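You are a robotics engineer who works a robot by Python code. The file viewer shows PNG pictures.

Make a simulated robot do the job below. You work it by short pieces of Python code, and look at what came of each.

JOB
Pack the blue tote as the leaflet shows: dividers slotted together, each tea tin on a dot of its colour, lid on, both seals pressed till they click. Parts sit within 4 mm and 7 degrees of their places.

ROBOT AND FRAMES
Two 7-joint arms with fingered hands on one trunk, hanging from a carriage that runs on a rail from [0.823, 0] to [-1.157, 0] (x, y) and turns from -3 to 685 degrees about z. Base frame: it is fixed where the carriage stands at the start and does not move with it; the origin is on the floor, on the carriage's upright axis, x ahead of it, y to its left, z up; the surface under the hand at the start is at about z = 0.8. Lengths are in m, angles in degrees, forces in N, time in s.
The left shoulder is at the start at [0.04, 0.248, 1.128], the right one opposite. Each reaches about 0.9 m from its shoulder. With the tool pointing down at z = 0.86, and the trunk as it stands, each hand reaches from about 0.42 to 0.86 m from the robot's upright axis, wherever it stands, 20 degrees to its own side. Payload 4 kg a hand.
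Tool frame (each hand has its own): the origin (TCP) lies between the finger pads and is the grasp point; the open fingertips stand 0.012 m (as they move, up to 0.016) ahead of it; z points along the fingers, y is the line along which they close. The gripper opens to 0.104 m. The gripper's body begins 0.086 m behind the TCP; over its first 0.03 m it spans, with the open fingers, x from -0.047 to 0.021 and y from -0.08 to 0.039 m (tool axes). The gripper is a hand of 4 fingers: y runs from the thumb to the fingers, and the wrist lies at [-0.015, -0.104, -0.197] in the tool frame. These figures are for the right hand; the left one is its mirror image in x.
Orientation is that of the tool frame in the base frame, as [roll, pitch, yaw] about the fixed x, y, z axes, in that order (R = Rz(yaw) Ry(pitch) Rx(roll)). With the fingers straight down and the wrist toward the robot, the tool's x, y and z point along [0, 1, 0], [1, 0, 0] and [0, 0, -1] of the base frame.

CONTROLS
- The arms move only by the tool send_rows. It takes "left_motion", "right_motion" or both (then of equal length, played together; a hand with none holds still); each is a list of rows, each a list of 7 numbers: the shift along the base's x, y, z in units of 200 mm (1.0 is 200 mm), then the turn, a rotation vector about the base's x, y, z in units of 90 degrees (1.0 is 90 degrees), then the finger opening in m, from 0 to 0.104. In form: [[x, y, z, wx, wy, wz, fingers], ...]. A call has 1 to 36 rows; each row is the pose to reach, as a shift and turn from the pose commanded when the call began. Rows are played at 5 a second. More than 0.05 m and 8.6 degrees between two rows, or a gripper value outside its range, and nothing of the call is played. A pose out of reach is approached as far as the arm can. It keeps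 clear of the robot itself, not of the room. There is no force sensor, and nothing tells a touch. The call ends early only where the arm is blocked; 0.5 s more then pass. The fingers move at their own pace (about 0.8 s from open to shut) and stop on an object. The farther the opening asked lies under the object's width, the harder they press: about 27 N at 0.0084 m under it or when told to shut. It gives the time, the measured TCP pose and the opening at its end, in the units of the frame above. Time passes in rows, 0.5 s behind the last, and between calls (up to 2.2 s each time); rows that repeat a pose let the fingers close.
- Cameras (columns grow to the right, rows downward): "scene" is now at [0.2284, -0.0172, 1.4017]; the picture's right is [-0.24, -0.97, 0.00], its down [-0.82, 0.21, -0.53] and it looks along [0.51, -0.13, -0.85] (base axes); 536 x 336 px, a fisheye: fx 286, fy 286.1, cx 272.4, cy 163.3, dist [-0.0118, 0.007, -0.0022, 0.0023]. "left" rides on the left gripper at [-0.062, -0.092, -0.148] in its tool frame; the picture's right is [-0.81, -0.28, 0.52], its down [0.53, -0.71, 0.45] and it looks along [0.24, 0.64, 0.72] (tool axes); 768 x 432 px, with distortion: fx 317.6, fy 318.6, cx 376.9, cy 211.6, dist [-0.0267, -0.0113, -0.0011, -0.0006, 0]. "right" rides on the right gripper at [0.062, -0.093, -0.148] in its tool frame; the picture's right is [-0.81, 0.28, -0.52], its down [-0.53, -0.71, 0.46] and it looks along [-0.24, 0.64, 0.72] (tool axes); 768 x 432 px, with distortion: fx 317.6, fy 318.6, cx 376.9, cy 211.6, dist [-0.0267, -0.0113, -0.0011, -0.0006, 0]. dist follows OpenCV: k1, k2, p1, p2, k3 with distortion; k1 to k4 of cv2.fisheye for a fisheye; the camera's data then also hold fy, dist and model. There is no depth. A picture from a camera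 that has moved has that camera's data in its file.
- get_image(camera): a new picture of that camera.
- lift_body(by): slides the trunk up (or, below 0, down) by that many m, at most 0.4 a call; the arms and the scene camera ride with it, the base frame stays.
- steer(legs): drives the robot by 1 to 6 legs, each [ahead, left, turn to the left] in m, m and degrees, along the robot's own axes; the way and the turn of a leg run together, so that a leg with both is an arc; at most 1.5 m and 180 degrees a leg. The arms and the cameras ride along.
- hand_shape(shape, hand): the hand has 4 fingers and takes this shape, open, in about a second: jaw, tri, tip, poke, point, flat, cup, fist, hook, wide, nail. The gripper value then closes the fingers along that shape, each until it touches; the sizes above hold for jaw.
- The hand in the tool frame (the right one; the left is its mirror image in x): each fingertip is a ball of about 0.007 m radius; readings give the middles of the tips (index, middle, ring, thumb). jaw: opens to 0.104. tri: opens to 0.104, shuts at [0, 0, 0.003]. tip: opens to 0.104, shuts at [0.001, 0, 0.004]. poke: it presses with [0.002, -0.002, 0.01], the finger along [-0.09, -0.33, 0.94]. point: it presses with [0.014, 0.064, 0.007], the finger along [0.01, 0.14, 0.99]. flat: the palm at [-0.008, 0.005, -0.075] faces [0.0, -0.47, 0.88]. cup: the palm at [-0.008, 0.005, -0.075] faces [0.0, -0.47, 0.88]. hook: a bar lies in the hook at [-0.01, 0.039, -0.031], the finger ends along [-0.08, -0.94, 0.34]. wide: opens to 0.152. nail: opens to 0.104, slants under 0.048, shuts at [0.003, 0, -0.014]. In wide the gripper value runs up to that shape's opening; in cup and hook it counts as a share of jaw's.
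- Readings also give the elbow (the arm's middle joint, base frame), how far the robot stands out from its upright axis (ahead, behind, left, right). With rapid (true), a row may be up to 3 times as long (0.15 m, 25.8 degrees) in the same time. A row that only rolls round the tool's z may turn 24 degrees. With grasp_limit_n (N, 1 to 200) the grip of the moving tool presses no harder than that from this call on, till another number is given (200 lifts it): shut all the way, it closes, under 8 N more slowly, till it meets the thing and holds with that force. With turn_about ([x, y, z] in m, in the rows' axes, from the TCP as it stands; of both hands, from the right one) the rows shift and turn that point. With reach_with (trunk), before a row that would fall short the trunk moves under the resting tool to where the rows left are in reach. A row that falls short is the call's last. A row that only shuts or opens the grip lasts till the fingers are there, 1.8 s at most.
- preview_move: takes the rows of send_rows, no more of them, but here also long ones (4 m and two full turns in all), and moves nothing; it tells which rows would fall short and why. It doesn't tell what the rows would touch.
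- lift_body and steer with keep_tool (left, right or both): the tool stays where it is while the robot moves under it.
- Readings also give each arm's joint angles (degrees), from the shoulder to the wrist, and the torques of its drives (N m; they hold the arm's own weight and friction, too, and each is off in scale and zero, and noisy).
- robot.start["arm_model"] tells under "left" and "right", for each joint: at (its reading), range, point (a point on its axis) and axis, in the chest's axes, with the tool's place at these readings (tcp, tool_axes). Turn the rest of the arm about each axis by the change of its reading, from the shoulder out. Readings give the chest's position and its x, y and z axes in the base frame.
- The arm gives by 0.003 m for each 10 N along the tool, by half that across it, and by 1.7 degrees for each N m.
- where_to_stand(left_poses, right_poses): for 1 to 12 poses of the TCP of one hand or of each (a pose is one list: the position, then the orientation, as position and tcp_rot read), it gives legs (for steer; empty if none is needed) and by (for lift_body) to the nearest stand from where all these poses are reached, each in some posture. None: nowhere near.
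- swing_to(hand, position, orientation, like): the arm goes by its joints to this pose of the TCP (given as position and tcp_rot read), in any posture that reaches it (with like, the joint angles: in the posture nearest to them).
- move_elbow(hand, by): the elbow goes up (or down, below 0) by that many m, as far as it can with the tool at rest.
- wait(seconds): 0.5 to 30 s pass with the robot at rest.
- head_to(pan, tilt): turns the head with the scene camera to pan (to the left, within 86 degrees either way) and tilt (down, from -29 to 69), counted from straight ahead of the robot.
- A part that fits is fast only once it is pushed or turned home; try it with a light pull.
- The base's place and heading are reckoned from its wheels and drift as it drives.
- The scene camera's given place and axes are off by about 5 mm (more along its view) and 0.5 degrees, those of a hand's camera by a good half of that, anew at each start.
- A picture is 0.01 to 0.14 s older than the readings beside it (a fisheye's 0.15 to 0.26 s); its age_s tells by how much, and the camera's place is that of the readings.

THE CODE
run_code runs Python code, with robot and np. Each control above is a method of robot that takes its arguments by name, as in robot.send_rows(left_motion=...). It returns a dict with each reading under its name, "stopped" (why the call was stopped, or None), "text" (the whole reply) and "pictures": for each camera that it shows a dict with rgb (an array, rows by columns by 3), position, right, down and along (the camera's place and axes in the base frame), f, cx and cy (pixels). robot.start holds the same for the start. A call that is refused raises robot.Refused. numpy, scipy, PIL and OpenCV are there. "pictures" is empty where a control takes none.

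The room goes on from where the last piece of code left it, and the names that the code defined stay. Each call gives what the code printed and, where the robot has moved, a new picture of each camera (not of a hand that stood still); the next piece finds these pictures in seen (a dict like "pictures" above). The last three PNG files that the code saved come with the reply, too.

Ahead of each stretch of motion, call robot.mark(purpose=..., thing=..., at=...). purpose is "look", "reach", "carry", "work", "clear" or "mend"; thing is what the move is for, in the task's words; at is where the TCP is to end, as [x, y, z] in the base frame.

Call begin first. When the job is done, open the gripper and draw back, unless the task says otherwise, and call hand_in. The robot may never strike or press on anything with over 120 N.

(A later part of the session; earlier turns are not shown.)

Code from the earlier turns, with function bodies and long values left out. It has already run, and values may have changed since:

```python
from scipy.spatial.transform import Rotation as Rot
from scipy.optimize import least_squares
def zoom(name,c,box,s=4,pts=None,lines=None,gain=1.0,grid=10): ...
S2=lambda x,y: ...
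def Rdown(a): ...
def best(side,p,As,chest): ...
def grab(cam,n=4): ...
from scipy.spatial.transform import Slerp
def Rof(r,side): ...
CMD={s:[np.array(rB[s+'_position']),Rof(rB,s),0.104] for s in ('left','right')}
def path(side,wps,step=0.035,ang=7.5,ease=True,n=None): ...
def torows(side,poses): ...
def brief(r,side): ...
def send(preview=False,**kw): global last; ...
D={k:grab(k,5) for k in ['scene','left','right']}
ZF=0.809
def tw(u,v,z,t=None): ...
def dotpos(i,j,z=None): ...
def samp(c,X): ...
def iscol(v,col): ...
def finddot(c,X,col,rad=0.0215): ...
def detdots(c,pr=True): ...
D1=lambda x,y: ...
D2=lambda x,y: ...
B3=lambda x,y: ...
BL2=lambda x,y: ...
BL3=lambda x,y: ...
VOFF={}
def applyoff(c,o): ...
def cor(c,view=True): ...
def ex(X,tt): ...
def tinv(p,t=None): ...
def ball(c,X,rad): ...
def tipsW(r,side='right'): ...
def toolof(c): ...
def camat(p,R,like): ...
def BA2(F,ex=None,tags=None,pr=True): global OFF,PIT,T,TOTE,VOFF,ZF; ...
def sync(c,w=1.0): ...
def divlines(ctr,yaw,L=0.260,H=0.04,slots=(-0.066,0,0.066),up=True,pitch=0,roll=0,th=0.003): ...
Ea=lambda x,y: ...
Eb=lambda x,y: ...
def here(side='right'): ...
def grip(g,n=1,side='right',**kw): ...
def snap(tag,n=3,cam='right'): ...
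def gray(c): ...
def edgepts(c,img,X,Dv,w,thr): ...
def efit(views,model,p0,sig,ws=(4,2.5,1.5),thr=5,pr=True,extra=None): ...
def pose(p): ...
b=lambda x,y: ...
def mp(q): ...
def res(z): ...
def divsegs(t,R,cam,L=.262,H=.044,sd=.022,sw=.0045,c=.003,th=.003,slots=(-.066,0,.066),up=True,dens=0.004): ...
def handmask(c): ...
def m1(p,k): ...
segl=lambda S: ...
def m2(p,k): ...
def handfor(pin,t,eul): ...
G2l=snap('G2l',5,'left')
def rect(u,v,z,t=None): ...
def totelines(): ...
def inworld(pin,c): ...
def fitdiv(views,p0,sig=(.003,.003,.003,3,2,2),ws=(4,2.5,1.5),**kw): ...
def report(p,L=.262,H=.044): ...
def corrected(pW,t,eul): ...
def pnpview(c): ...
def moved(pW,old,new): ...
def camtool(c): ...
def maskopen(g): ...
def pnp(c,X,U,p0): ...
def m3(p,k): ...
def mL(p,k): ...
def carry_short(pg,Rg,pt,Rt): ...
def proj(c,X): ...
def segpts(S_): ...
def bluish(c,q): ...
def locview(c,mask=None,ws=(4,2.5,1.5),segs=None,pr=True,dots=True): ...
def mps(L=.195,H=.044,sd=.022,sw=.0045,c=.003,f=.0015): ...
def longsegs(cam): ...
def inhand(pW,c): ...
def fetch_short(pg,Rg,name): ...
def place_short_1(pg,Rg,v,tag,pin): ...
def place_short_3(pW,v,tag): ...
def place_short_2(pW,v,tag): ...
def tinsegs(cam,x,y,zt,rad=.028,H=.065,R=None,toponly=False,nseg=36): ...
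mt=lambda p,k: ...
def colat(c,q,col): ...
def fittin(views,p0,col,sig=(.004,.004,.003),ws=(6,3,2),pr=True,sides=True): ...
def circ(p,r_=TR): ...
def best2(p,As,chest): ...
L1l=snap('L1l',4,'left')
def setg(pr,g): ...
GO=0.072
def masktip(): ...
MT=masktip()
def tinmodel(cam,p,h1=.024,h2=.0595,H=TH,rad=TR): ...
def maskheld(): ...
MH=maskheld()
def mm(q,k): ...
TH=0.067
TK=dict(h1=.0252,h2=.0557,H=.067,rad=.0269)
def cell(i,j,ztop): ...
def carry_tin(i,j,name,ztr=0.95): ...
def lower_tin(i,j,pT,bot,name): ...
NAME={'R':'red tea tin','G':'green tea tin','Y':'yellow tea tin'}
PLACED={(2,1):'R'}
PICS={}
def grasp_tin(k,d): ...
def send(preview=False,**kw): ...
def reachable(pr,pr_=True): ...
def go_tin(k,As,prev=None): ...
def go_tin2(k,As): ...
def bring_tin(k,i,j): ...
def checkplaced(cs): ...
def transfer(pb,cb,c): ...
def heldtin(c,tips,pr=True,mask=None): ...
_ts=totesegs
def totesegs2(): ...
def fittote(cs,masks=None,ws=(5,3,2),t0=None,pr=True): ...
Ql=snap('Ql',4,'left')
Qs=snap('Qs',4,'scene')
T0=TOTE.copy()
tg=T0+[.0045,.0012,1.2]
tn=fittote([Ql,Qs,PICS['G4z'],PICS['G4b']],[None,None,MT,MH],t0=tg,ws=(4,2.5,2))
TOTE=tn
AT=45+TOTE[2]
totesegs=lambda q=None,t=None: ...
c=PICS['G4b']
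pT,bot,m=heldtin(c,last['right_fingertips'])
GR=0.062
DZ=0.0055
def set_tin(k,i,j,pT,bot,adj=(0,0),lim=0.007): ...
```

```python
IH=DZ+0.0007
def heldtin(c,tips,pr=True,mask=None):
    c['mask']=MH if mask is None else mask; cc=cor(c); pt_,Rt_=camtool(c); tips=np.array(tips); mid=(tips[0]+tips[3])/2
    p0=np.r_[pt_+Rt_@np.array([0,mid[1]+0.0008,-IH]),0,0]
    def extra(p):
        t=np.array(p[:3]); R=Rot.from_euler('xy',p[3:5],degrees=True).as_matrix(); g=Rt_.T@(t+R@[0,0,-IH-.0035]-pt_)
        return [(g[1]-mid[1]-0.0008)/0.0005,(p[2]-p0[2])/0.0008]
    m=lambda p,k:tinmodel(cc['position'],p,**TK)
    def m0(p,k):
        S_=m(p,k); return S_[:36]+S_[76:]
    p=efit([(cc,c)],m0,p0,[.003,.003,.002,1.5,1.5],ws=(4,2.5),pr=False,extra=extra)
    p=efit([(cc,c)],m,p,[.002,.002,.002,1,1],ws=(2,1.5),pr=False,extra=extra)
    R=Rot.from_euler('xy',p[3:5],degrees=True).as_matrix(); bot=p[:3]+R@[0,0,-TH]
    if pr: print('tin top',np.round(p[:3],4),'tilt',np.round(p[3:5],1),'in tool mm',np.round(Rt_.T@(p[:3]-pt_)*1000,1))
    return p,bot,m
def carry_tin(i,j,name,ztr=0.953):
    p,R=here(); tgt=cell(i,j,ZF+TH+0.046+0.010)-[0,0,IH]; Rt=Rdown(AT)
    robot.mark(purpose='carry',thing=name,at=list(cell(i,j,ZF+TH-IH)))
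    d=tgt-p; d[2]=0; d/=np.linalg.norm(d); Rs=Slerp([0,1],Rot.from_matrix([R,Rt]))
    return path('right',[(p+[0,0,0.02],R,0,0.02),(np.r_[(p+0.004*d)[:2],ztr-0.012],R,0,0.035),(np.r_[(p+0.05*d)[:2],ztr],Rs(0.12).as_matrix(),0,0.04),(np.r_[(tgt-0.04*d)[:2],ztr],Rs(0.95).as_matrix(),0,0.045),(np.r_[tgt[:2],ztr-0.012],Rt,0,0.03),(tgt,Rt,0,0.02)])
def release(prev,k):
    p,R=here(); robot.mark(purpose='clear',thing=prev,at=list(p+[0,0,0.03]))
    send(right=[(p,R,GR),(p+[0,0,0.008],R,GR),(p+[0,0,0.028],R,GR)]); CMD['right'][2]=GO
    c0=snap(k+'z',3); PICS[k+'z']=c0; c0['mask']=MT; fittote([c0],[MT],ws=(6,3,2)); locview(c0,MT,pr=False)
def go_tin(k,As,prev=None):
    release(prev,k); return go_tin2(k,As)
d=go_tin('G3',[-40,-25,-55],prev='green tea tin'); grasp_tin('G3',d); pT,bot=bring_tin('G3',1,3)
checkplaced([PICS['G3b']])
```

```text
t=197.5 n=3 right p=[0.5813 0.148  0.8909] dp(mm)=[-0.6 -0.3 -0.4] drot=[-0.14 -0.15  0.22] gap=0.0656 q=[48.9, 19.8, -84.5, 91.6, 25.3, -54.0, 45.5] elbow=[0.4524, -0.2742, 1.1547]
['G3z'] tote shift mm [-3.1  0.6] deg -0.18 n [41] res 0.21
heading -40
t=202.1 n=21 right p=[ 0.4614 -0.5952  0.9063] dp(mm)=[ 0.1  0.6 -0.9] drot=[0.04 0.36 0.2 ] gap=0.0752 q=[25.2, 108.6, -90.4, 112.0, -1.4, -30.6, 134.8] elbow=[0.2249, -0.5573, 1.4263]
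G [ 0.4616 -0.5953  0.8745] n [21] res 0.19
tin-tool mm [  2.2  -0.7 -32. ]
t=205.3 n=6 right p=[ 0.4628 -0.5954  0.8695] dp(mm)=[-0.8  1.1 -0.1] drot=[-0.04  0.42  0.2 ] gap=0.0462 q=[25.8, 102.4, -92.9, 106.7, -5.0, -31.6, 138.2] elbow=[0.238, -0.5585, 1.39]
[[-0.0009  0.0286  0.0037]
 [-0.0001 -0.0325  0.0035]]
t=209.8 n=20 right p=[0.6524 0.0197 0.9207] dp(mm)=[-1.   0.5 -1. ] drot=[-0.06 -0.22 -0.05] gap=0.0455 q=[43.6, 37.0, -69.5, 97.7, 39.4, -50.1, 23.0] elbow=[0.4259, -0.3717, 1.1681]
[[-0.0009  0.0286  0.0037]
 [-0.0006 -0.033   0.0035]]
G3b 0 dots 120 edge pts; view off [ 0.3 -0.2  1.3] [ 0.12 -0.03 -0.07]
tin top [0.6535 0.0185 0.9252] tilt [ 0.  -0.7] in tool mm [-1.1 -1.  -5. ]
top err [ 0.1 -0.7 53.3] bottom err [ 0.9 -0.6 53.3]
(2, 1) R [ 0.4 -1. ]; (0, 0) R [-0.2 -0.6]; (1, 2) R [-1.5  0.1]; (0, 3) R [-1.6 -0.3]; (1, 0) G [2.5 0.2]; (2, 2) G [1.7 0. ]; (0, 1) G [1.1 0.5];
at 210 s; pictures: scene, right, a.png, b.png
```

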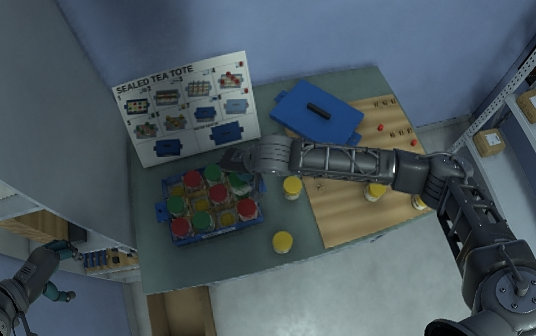

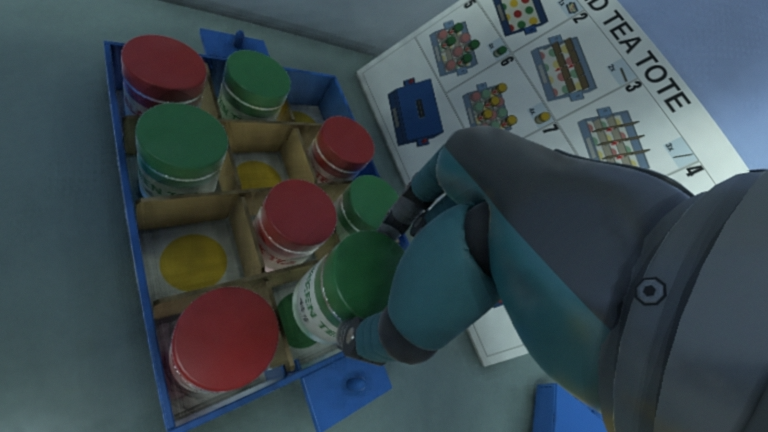

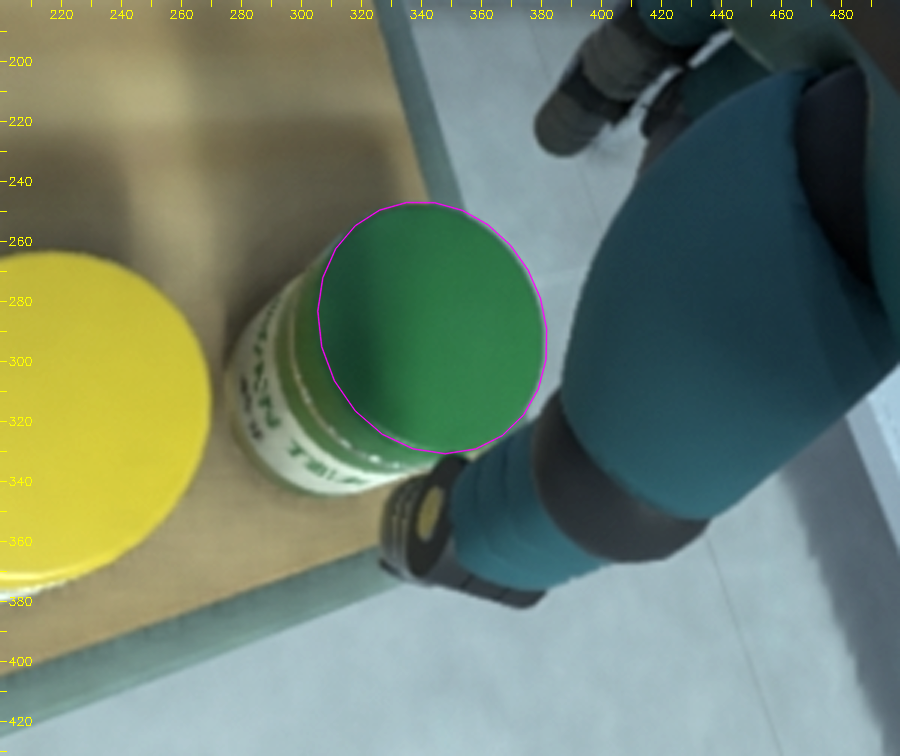

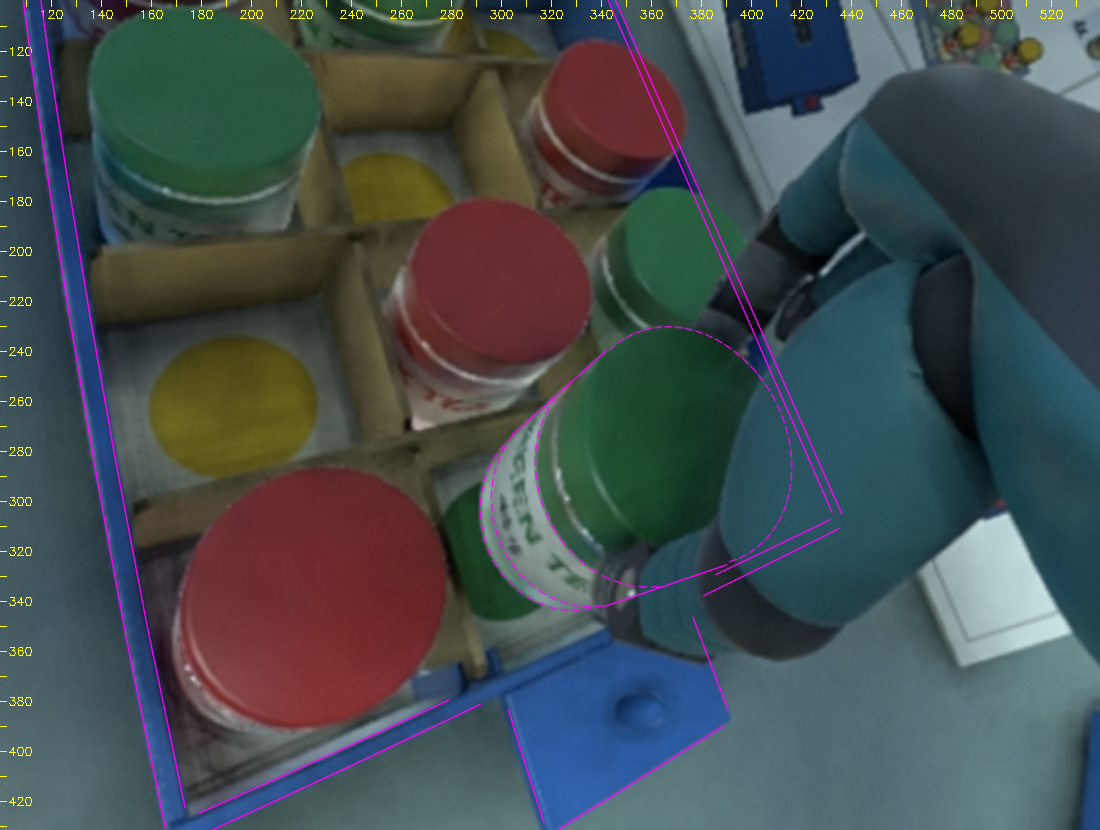

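```python
set_tin('G3',1,3,pT,bot)
d=go_tin('Y4',[-30,-40,-15],prev='green tea tin'); grasp_tin('Y4',d); pT,bot=bring_tin('Y4',2,0)
```

```text
t=211.1 n=5 right p=[0.6521 0.0199 0.8672] dp(mm)=[-1.1  0.2  0.1] drot=[-0.06 -0.22 -0.05] gap=0.0455 q=[40.3, 34.2, -70.7, 90.6, 36.5, -44.1, 21.8] elbow=[0.4158, -0.3599, 1.1481]
G3c 0 dots 82 edge pts; view off [0.3 1.5 0.2] [ 0.1   0.03 -0.06]
SET err [ 0.  -0.4 -0. ]
t=212.8 n=3 right p=[0.6532 0.0188 0.8946] dp(mm)=[ 0.  -0.9 -0.5] drot=[-0.13 -0.29 -0.05] gap=0.0654 q=[41.5, 35.9, -69.6, 94.6, 37.8, -47.4, 22.2] elbow=[0.4234, -0.37, 1.1579]
['Y4z'] tote shift mm [-1.1  0.9] deg -0.14 n [103] res 0.3
heading -30
t=216.3 n=16 right p=[ 0.4607 -0.5203  0.9075] dp(mm)=[-0.1 -0.3  0. ] drot=[-0.32  0.65 -0.1 ] gap=0.0749 q=[9.1, 107.9, -77.1, 120.9, -9.7, -37.3, 138.2] elbow=[0.2535, -0.5538, 1.4275]
Y [ 0.4622 -0.521   0.8751] n [19] res 0.11
tin-tool mm [  2.2  -0.9 -32.5]
t=219.6 n=6 right p=[ 0.4627 -0.5184  0.8685] dp(mm)=[-0.3  2.5 -1. ] drot=[-0.32  0.65 -0.1 ] gap=0.0472 q=[8.7, 101.1, -77.8, 115.3, -11.5, -38.4, 138.3] elbow=[0.2562, -0.5548, 1.3915]
[[ 0.0001  0.0308  0.0038]
 [ 0.0001 -0.0325  0.0034]]
t=224.7 n=23 right p=[0.7077 0.2221 0.9214] dp(mm)=[-1.5  1.8 -0.3] drot=[-0.29  0.13  0.35] gap=0.0452 q=[52.5, -1.9, -66.5, 53.8, 37.1, -49.1, 15.1] elbow=[0.4552, -0.1528, 1.1724]
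[[-0.0011  0.0298  0.0041]
 [-0.0018 -0.032   0.0029]]
Y4b 0 dots 50 edge pts; view off [0.9 0.8 0.7] [-0.03  0.06  0.02]
tin top [0.7089 0.2211 0.9271] tilt [-0.1  0. ] in tool mm [-1.8 -0.2 -5.5]
top err [-0.3  0.8 55.3] bottom err [-0.3  0.7 55.3]
at 225 s; pictures: scene, right, c.png, a.png, b.png
```

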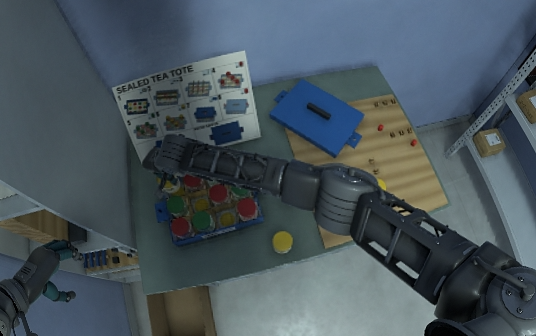

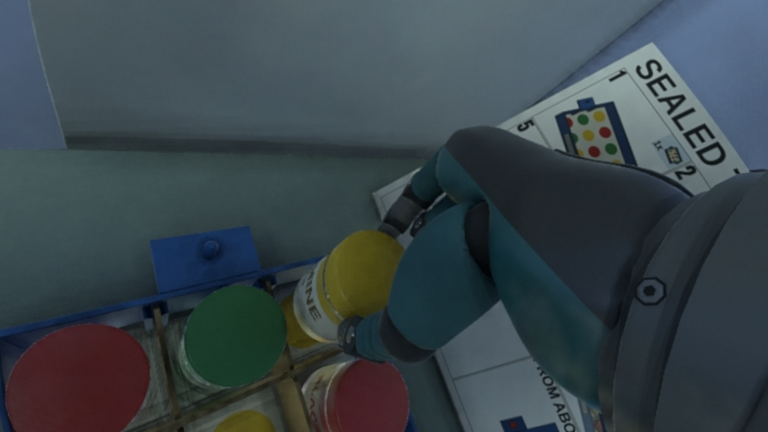

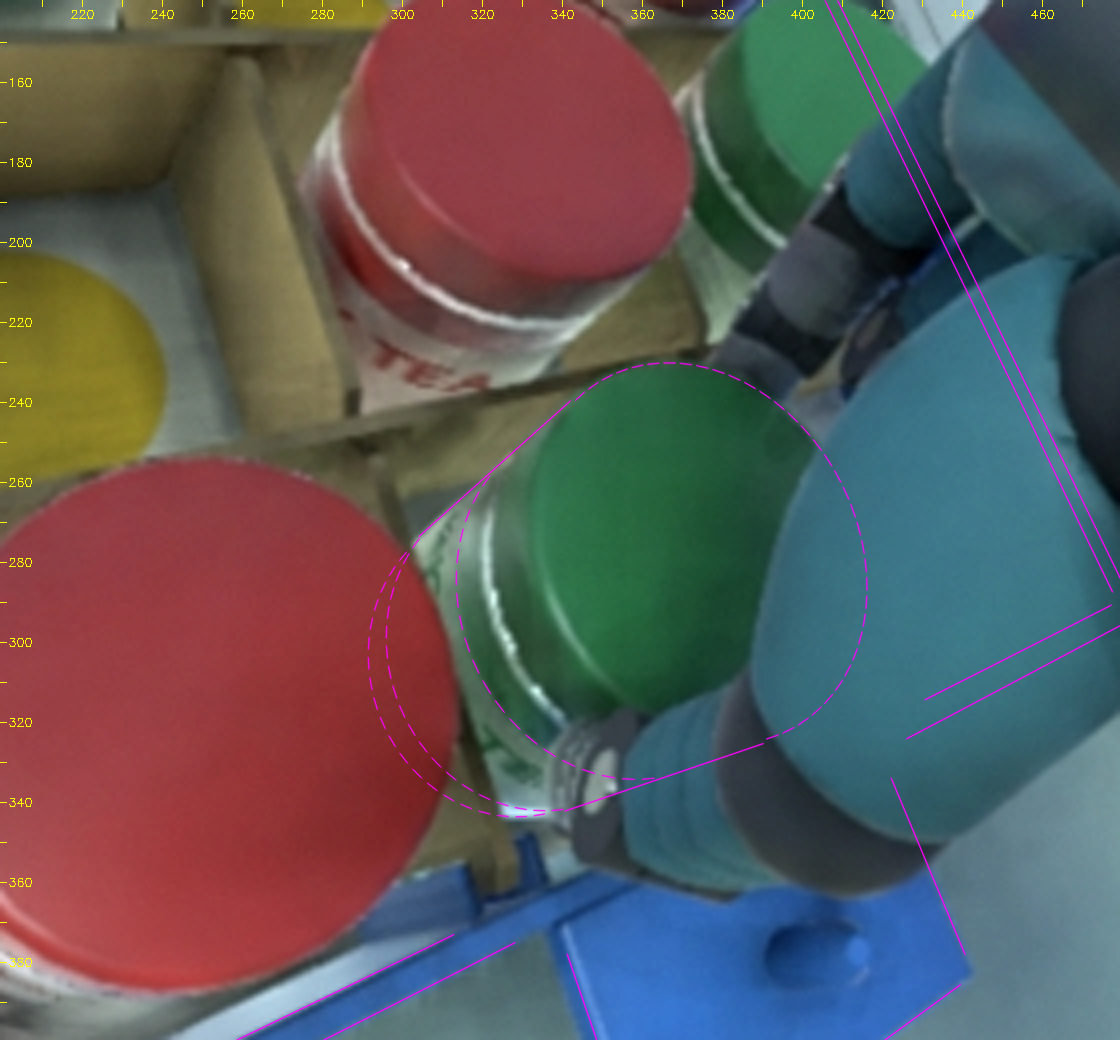

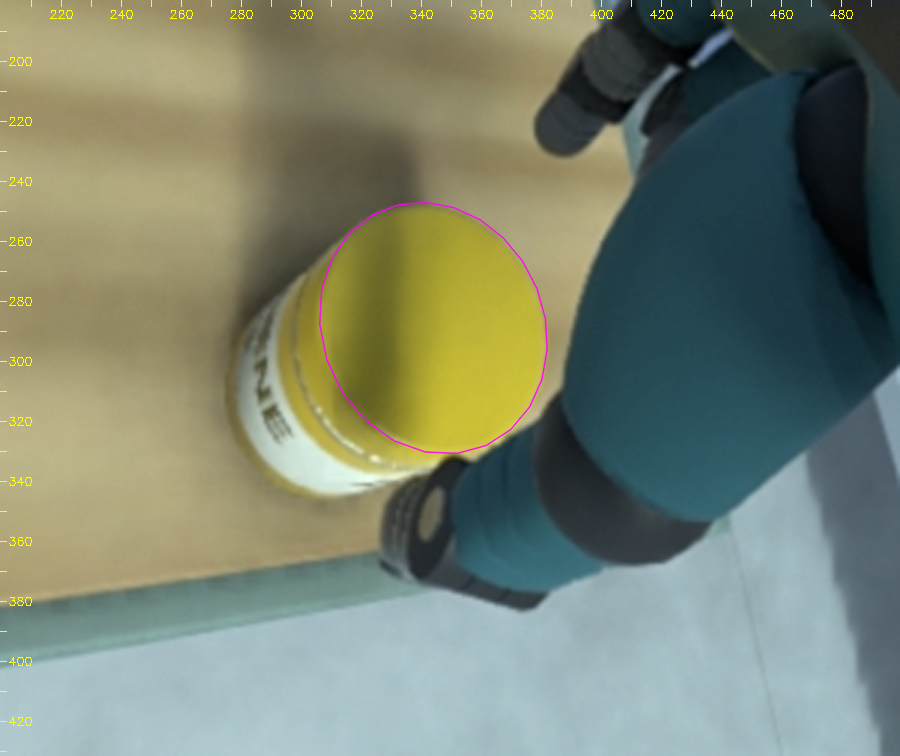

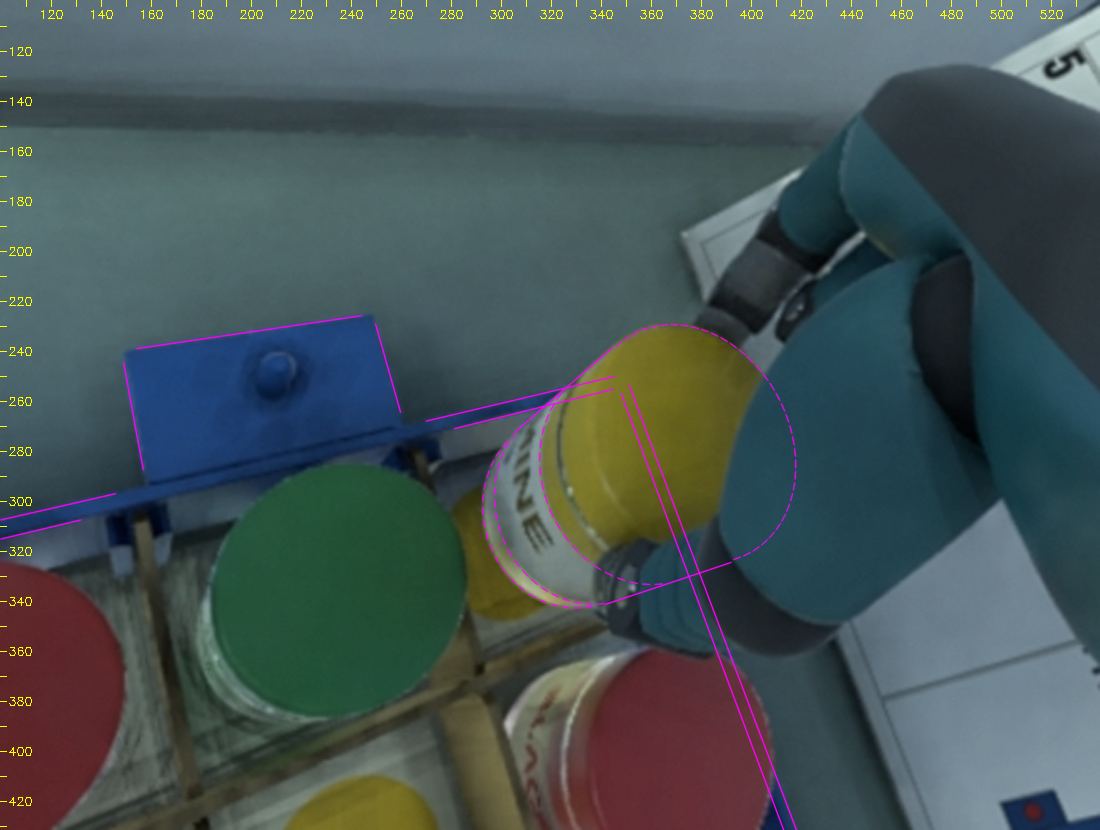

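```python
set_tin('Y4',2,0,pT,bot)
d=go_tin('Y3',[10,0,-15],prev='yellow tea tin'); grasp_tin('Y3',d); pT,bot=bring_tin('Y3',1,1)
```

```text
t=226.2 n=5 right p=[0.7085 0.2226 0.867 ] dp(mm)=[-1.1  2.9  0.5] drot=[-0.28 -0.02  0.35] gap=0.0452 q=[56.1, -4.9, -81.0, 41.8, 47.6, -36.9, 16.9] elbow=[0.4562, -0.1369, 1.1832]
Y4c 0 dots 48 edge pts; view off [-0.3  0.7  0.5] [-0.03 -0.01 -0.02]
SET err [ 0.8 -0.   0.6]
t=227.9 n=3 right p=[0.7087 0.2218 0.8927] dp(mm)=[-0.9  2.1 -1.8] drot=[-0.28 -0.02  0.35] gap=0.0634 q=[59.5, -1.6, -84.5, 48.6, 49.0, -39.7, 21.8] elbow=[0.4742, -0.1492, 1.1963]
['Y3z'] tote shift mm [-0.7 -0.2] deg -0.12 n [46] res 0.19
heading 10
t=231.6 n=17 right p=[ 0.5414 -0.3699  0.9069] dp(mm)=[ 1.4  0.5 -0.4] drot=[-0.21  0.06  0.3 ] gap=0.0732 q=[32.2, 95.7, -83.5, 121.0, 3.9, -25.3, 86.7] elbow=[0.2574, -0.5566, 1.3663]
Y [ 0.5403 -0.3711  0.8749] n [19] res 0.25
tin-tool mm [  0.4  -0.5 -32.8]
t=234.3 n=6 right p=[ 0.5396 -0.3707  0.867 ] dp(mm)=[-0.8  0.3 -2. ] drot=[-0.21  0.06  0.3 ] gap=0.0485 q=[30.9, 90.3, -85.7, 115.3, -4.2, -25.0, 93.4] elbow=[0.2785, -0.5564, 1.3379]
[[-0.0003  0.0297  0.0037]
 [-0.0006 -0.0325  0.0028]]
t=238.1 n=17 right p=[0.646  0.152  0.9211] dp(mm)=[-0.6  1.  -0.6] drot=[-0.42 -0.16  0.05] gap=0.0461 q=[53.7, 17.8, -80.7, 83.2, 35.7, -51.6, 34.5] elbow=[0.4704, -0.2623, 1.1756]
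[[-0.0003  0.0297  0.0037]
 [-0.0016 -0.0325  0.003 ]]
Y3b 0 dots 69 edge pts; view off [ 0.8 -0.4  0.9] [ 0.13 -0.01 -0.01]
tin top [0.6455 0.1516 0.9266] tilt [-0.9 -0.6] in tool mm [ 0.4 -0.4 -6.4]
top err [-1.1  0.6 54.7] bottom err [-0.4 -0.4 54.7]
at 238 s; pictures: scene, right, c.png, a.png, b.png
```

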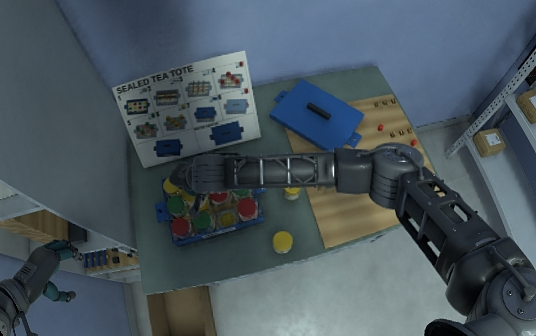

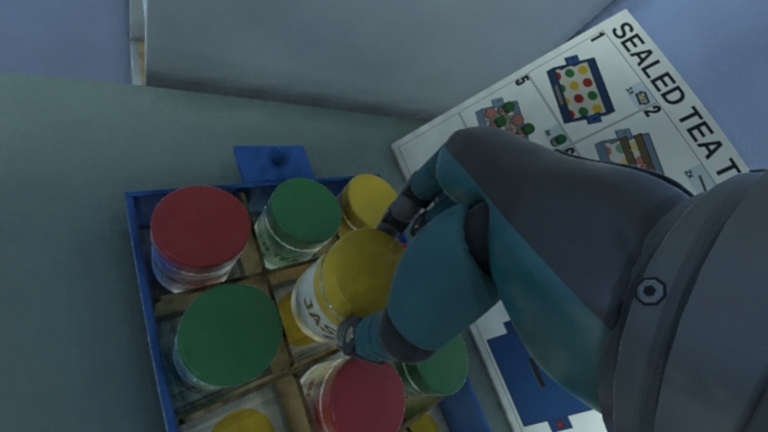

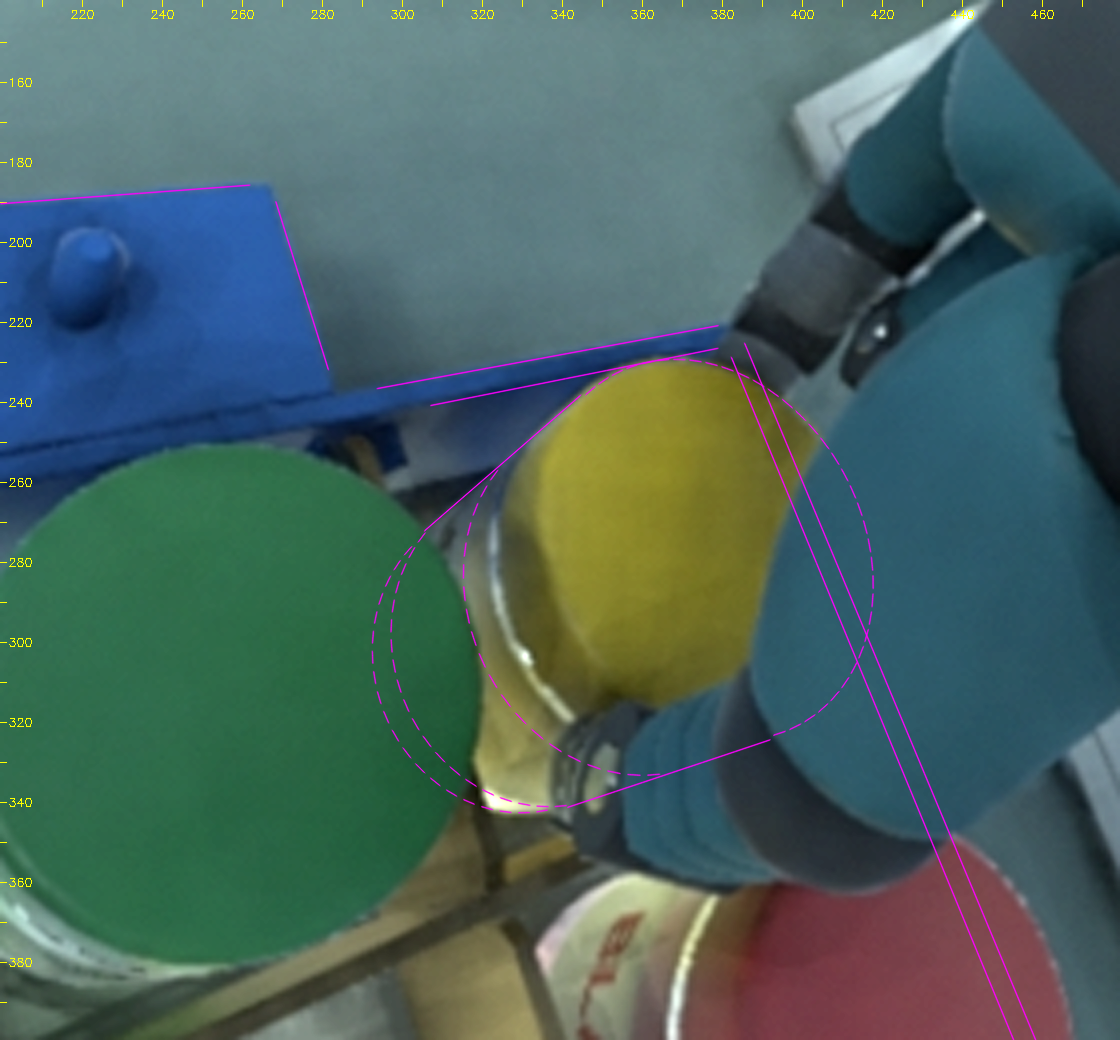

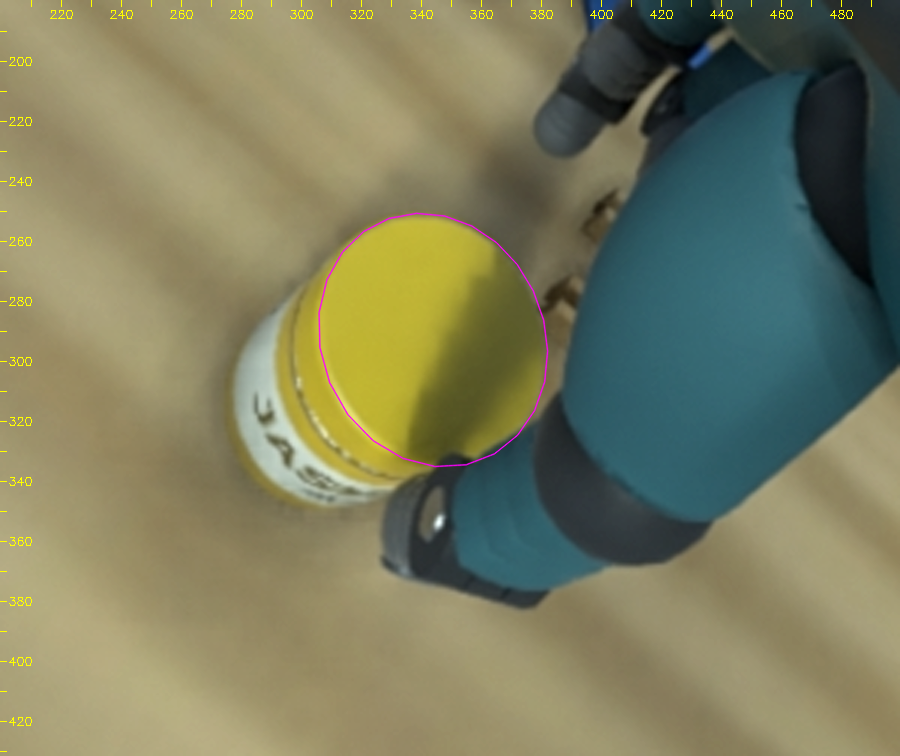

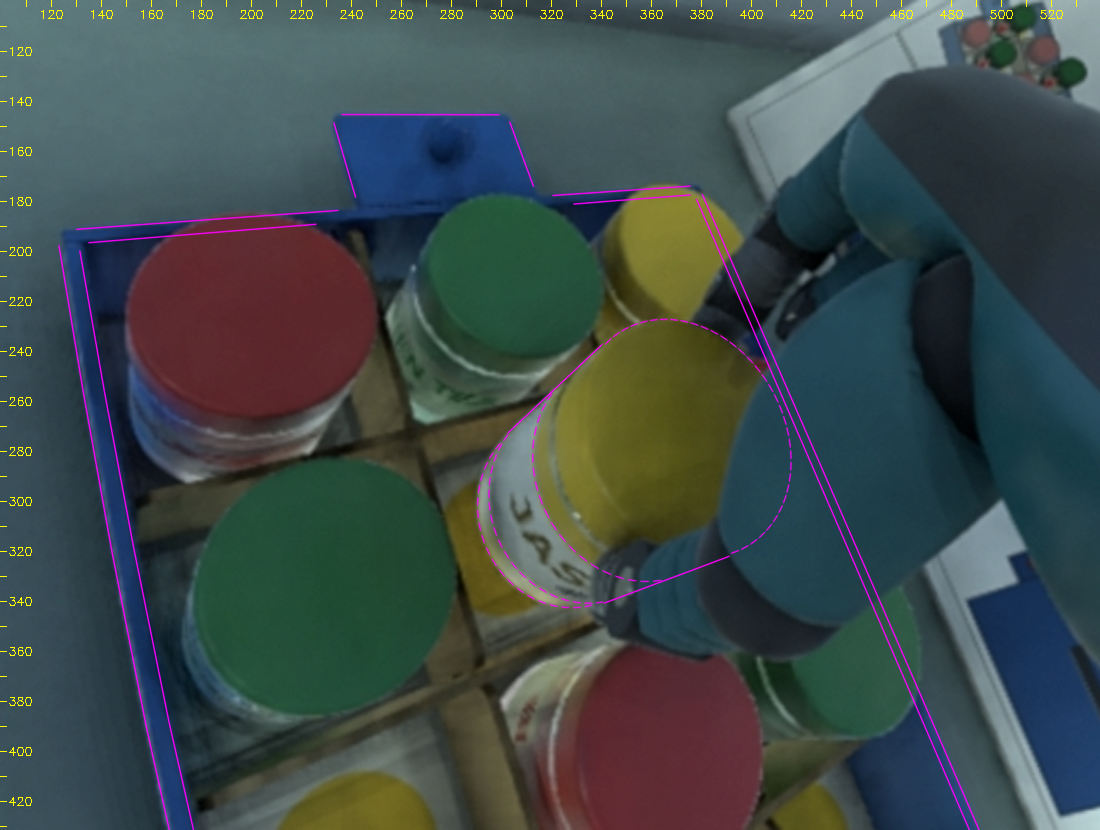

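```python
set_tin('Y3',1,1,pT,bot)
d=go_tin('Y1',[AT,60,35],prev='yellow tea tin'); grasp_tin('Y1',d); pT,bot=bring_tin('Y1',0,2)
```

```text
t=239.4 n=5 right p=[0.6466 0.153  0.8652] dp(mm)=[-0.8  2.1 -0.5] drot=[-0.34 -0.23  0.05] gap=0.0461 q=[50.7, 14.9, -82.9, 75.0, 33.4, -44.7, 34.2] elbow=[0.4569, -0.2472, 1.1583]
Y3c 0 dots 54 edge pts; view off [0.8 0.8 1.4] [0.04 0.05 0.05]
SET err [-0.2  0.7  0.1]
t=241.1 n=3 right p=[0.6491 0.153  0.8937] dp(mm)=[1.7 2.1 0. ] drot=[-0.34 -0.23  0.05] gap=0.0639 q=[52.2, 16.4, -81.7, 79.2, 34.5, -48.2, 34.3] elbow=[0.4655, -0.2564, 1.1671]
['Y1z'] tote shift mm [-0.3  0.9] deg 0.03 n [55] res 0.35
heading 47.94531544924099
t=243.3 n=9 right p=[ 0.4686 -0.0563  0.8992] dp(mm)=[-0.4 -1.1 -1.2] drot=[-0.34 -0.23  0.05] gap=0.0733 q=[34.8, 58.5, -84.4, 128.7, 12.2, -49.5, 50.3] elbow=[0.3598, -0.4715, 1.2004]
Y [ 0.47   -0.0541  0.868 ] n [17] res 0.1
tin-tool mm [  1.7   0.5 -33.1]
t=246.2 n=6 right p=[ 0.4702 -0.0534  0.8603] dp(mm)=[-0.5  1.3 -1.5] drot=[-0.34 -0.23  0.05] gap=0.0475 q=[33.3, 55.7, -86.4, 122.5, 8.2, -45.7, 52.2] elbow=[0.357, -0.4654, 1.1853]
[[-0.0004  0.0301  0.0042]
 [-0.0003 -0.033   0.0027]]
t=248.7 n=10 right p=[0.5843 0.0827 0.9198] dp(mm)=[ 0.2  1.  -1.9] drot=[-0.42 -0.16  0.05] gap=0.0475 q=[48.8, 31.9, -81.8, 103.6, 29.0, -54.8, 41.6] elbow=[0.4445, -0.3437, 1.1729]
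[[ 0.0013  0.0294  0.0042]
 [ 0.0007 -0.0331  0.0025]]
Y1b 0 dots 79 edge pts; view off [ 0.3  0.1 -0.3] [ 0.04 -0.   -0.09]
tin top [0.5829 0.0824 0.927 ] tilt [0.1 0.3] in tool mm [ 0.1 -0.6 -6.8]
top err [-1.2  0.7 55.2] bottom err [-1.6  0.8 55.2]
at 249 s; pictures: scene, right, c.png, a.png, b.png
```

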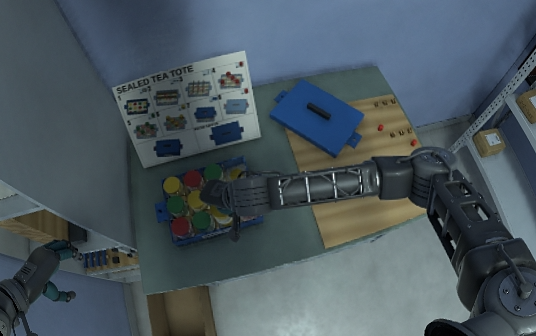

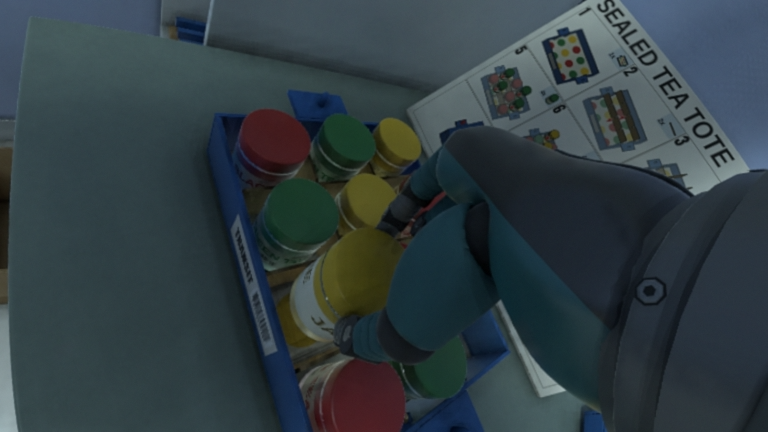

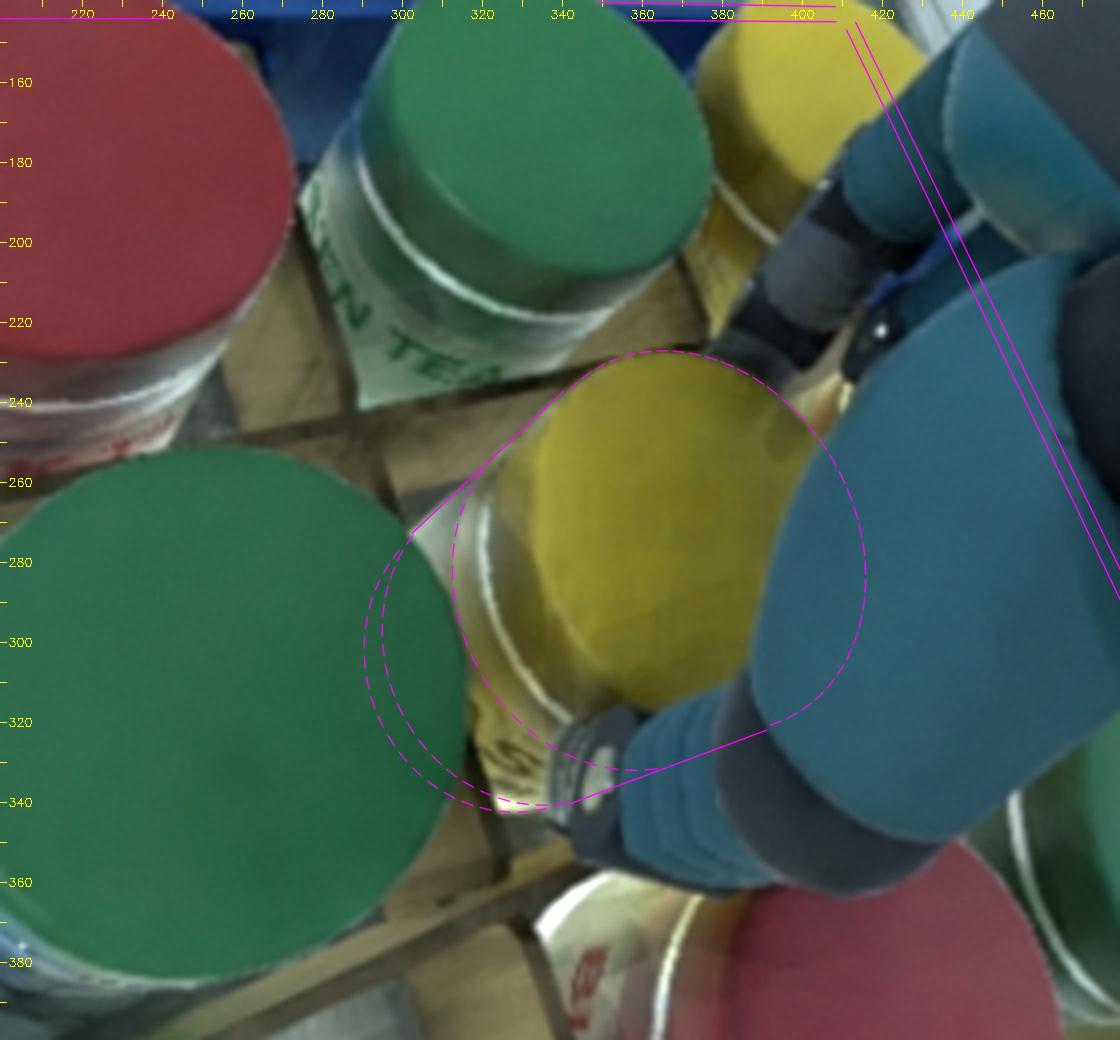

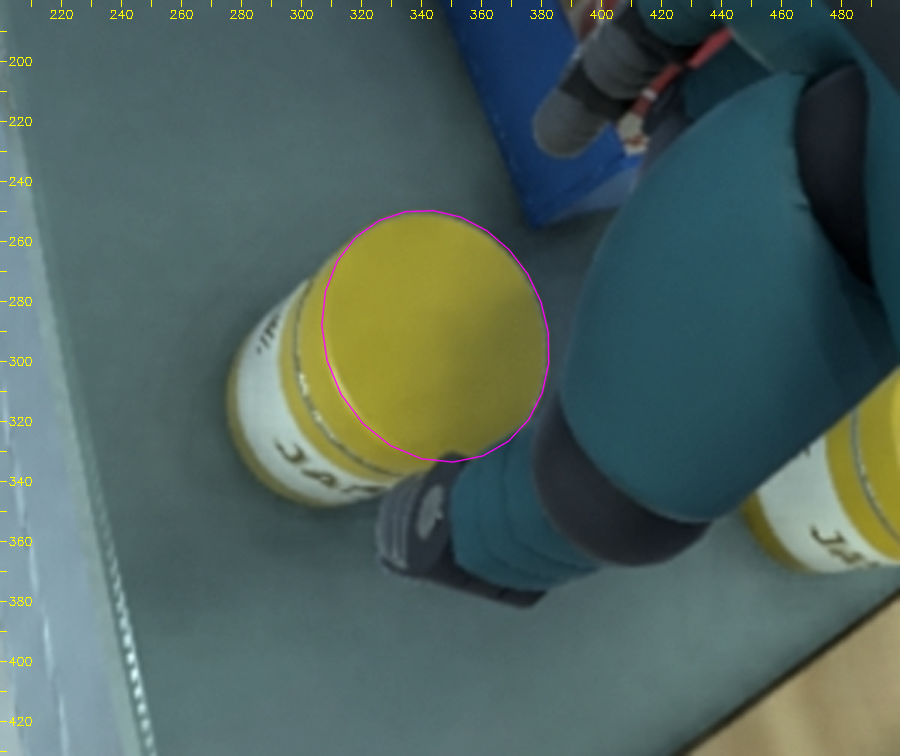

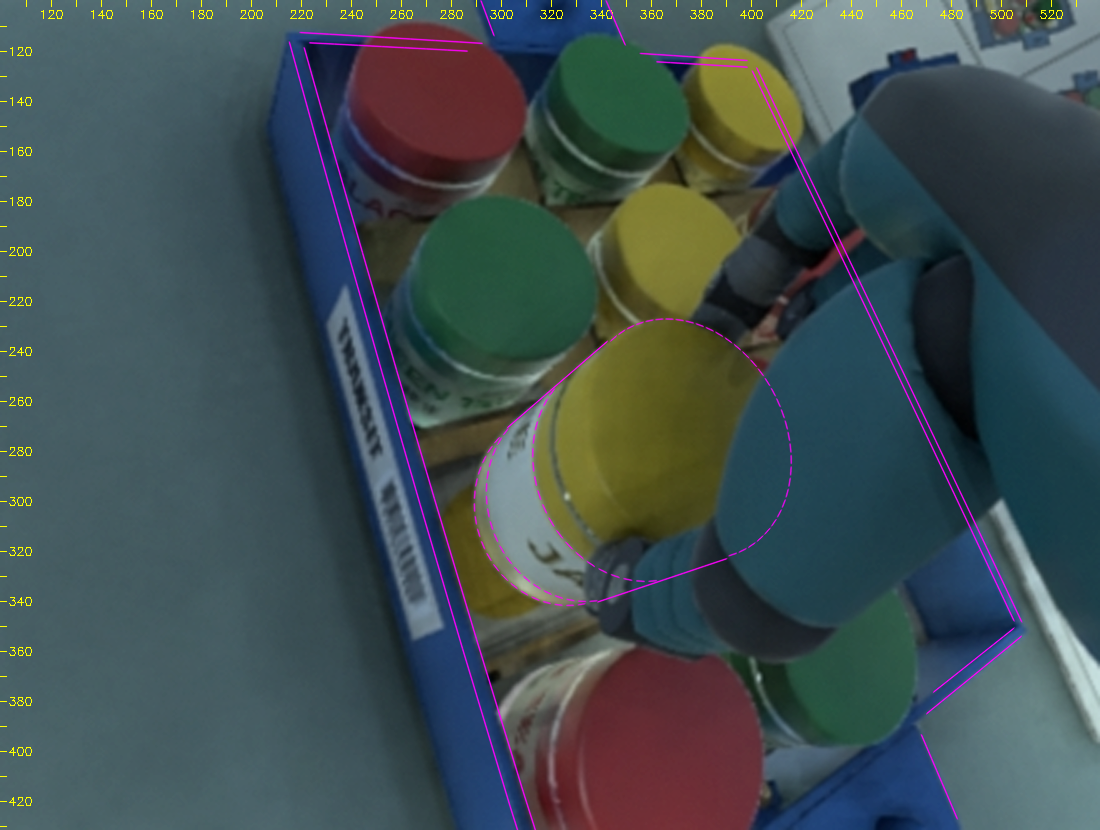

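```python
set_tin('Y1',0,2,pT,bot)
d=go_tin('Y2',[AT,35,20],prev='yellow tea tin'); grasp_tin('Y2',d); pT,bot=bring_tin('Y2',2,3)
checkplaced([PICS['Y2b']])
```

```text
t=250.2 n=5 right p=[0.5858 0.0834 0.8646] dp(mm)=[ 0.3  2.3 -0.6] drot=[-0.34 -0.23  0.05] gap=0.0475 q=[44.6, 29.4, -82.8, 96.0, 24.9, -48.6, 41.2] elbow=[0.4356, -0.3327, 1.1482]
Y1c 0 dots 56 edge pts; view off [-0.4  1.2 -1. ] [-0.05  0.05 -0.07]
SET err [-0.2  0.7  0.6]
t=251.9 n=3 right p=[0.5859 0.0814 0.8946] dp(mm)=[0.4 0.3 1.4] drot=[-0.34 -0.23  0.05] gap=0.0624 q=[47.3, 31.1, -82.9, 100.2, 27.1, -51.5, 41.8] elbow=[0.4415, -0.3421, 1.1619]
['Y2z'] tote shift mm [-1.6 -1.8] deg 0.23 n [48] res 0.67
heading 47.94531544924099
t=253.9 n=8 right p=[ 0.6197 -0.1262  0.9012] dp(mm)=[0.7 1.5 0.6] drot=[-0.34 -0.23  0.05] gap=0.0714 q=[47.6, 61.9, -82.6, 108.9, 45.2, -33.4, 23.3] elbow=[0.3842, -0.4782, 1.2415]
Y [ 0.6173 -0.1293  0.868 ] n [19] res 0.12
tin-tool mm [ -0.4  -2.3 -31.1]
t=256.6 n=6 right p=[ 0.6186 -0.1282  0.864 ] dp(mm)=[0.  1.8 0. ] drot=[-0.34 -0.23  0.05] gap=0.0479 q=[44.5, 59.1, -83.1, 103.8, 42.2, -29.9, 23.6] elbow=[0.3795, -0.4745, 1.2211]
[[-0.0012  0.0311  0.0038]
 [-0.0005 -0.0322  0.0026]]
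t=259.0 n=10 right p=[0.7209 0.0236 0.9212] dp(mm)=[ 1.6  1.  -0.5] drot=[-0.42 -0.16  0.05] gap=0.0479 q=[57.9, 33.1, -81.9, 82.9, 52.4, -41.7, 19.0] elbow=[0.469, -0.3455, 1.2119]
[[-0.0009  0.0314  0.0045]
 [-0.0005 -0.0322  0.0026]]
Y2b 0 dots 50 edge pts; view off [ 0.1 -0.3 -0.1] [ 0.08 -0.01 -0.14]
tin top [0.7209 0.0235 0.9249] tilt [-0.4  0.1] in tool mm [-1.2  0.5 -2.9]
top err [ 1.6  1.  53. ] bottom err [ 1.5  0.5 53. ]
(2, 1) R [ 0.7 -0.2]; (0, 0) R [-1.  -0.3]; (1, 2) R [-1.3  0.8]; (0, 3) R [-1.6  0.4]; (1, 0) G [2.4 0.9]; (2, 2) G [1.7 0.9]; (0, 1) G [ 1.1 -0.3]; (1, 3) G [-1.1 -0.4]; (2, 0) Y [-0.   0.7]; (1, 1) Y [-0.6  1.2]; (0, 2) Y [0.6 0.8];
at 259 s; pictures: scene, right, c.png, a.png, b.png
```

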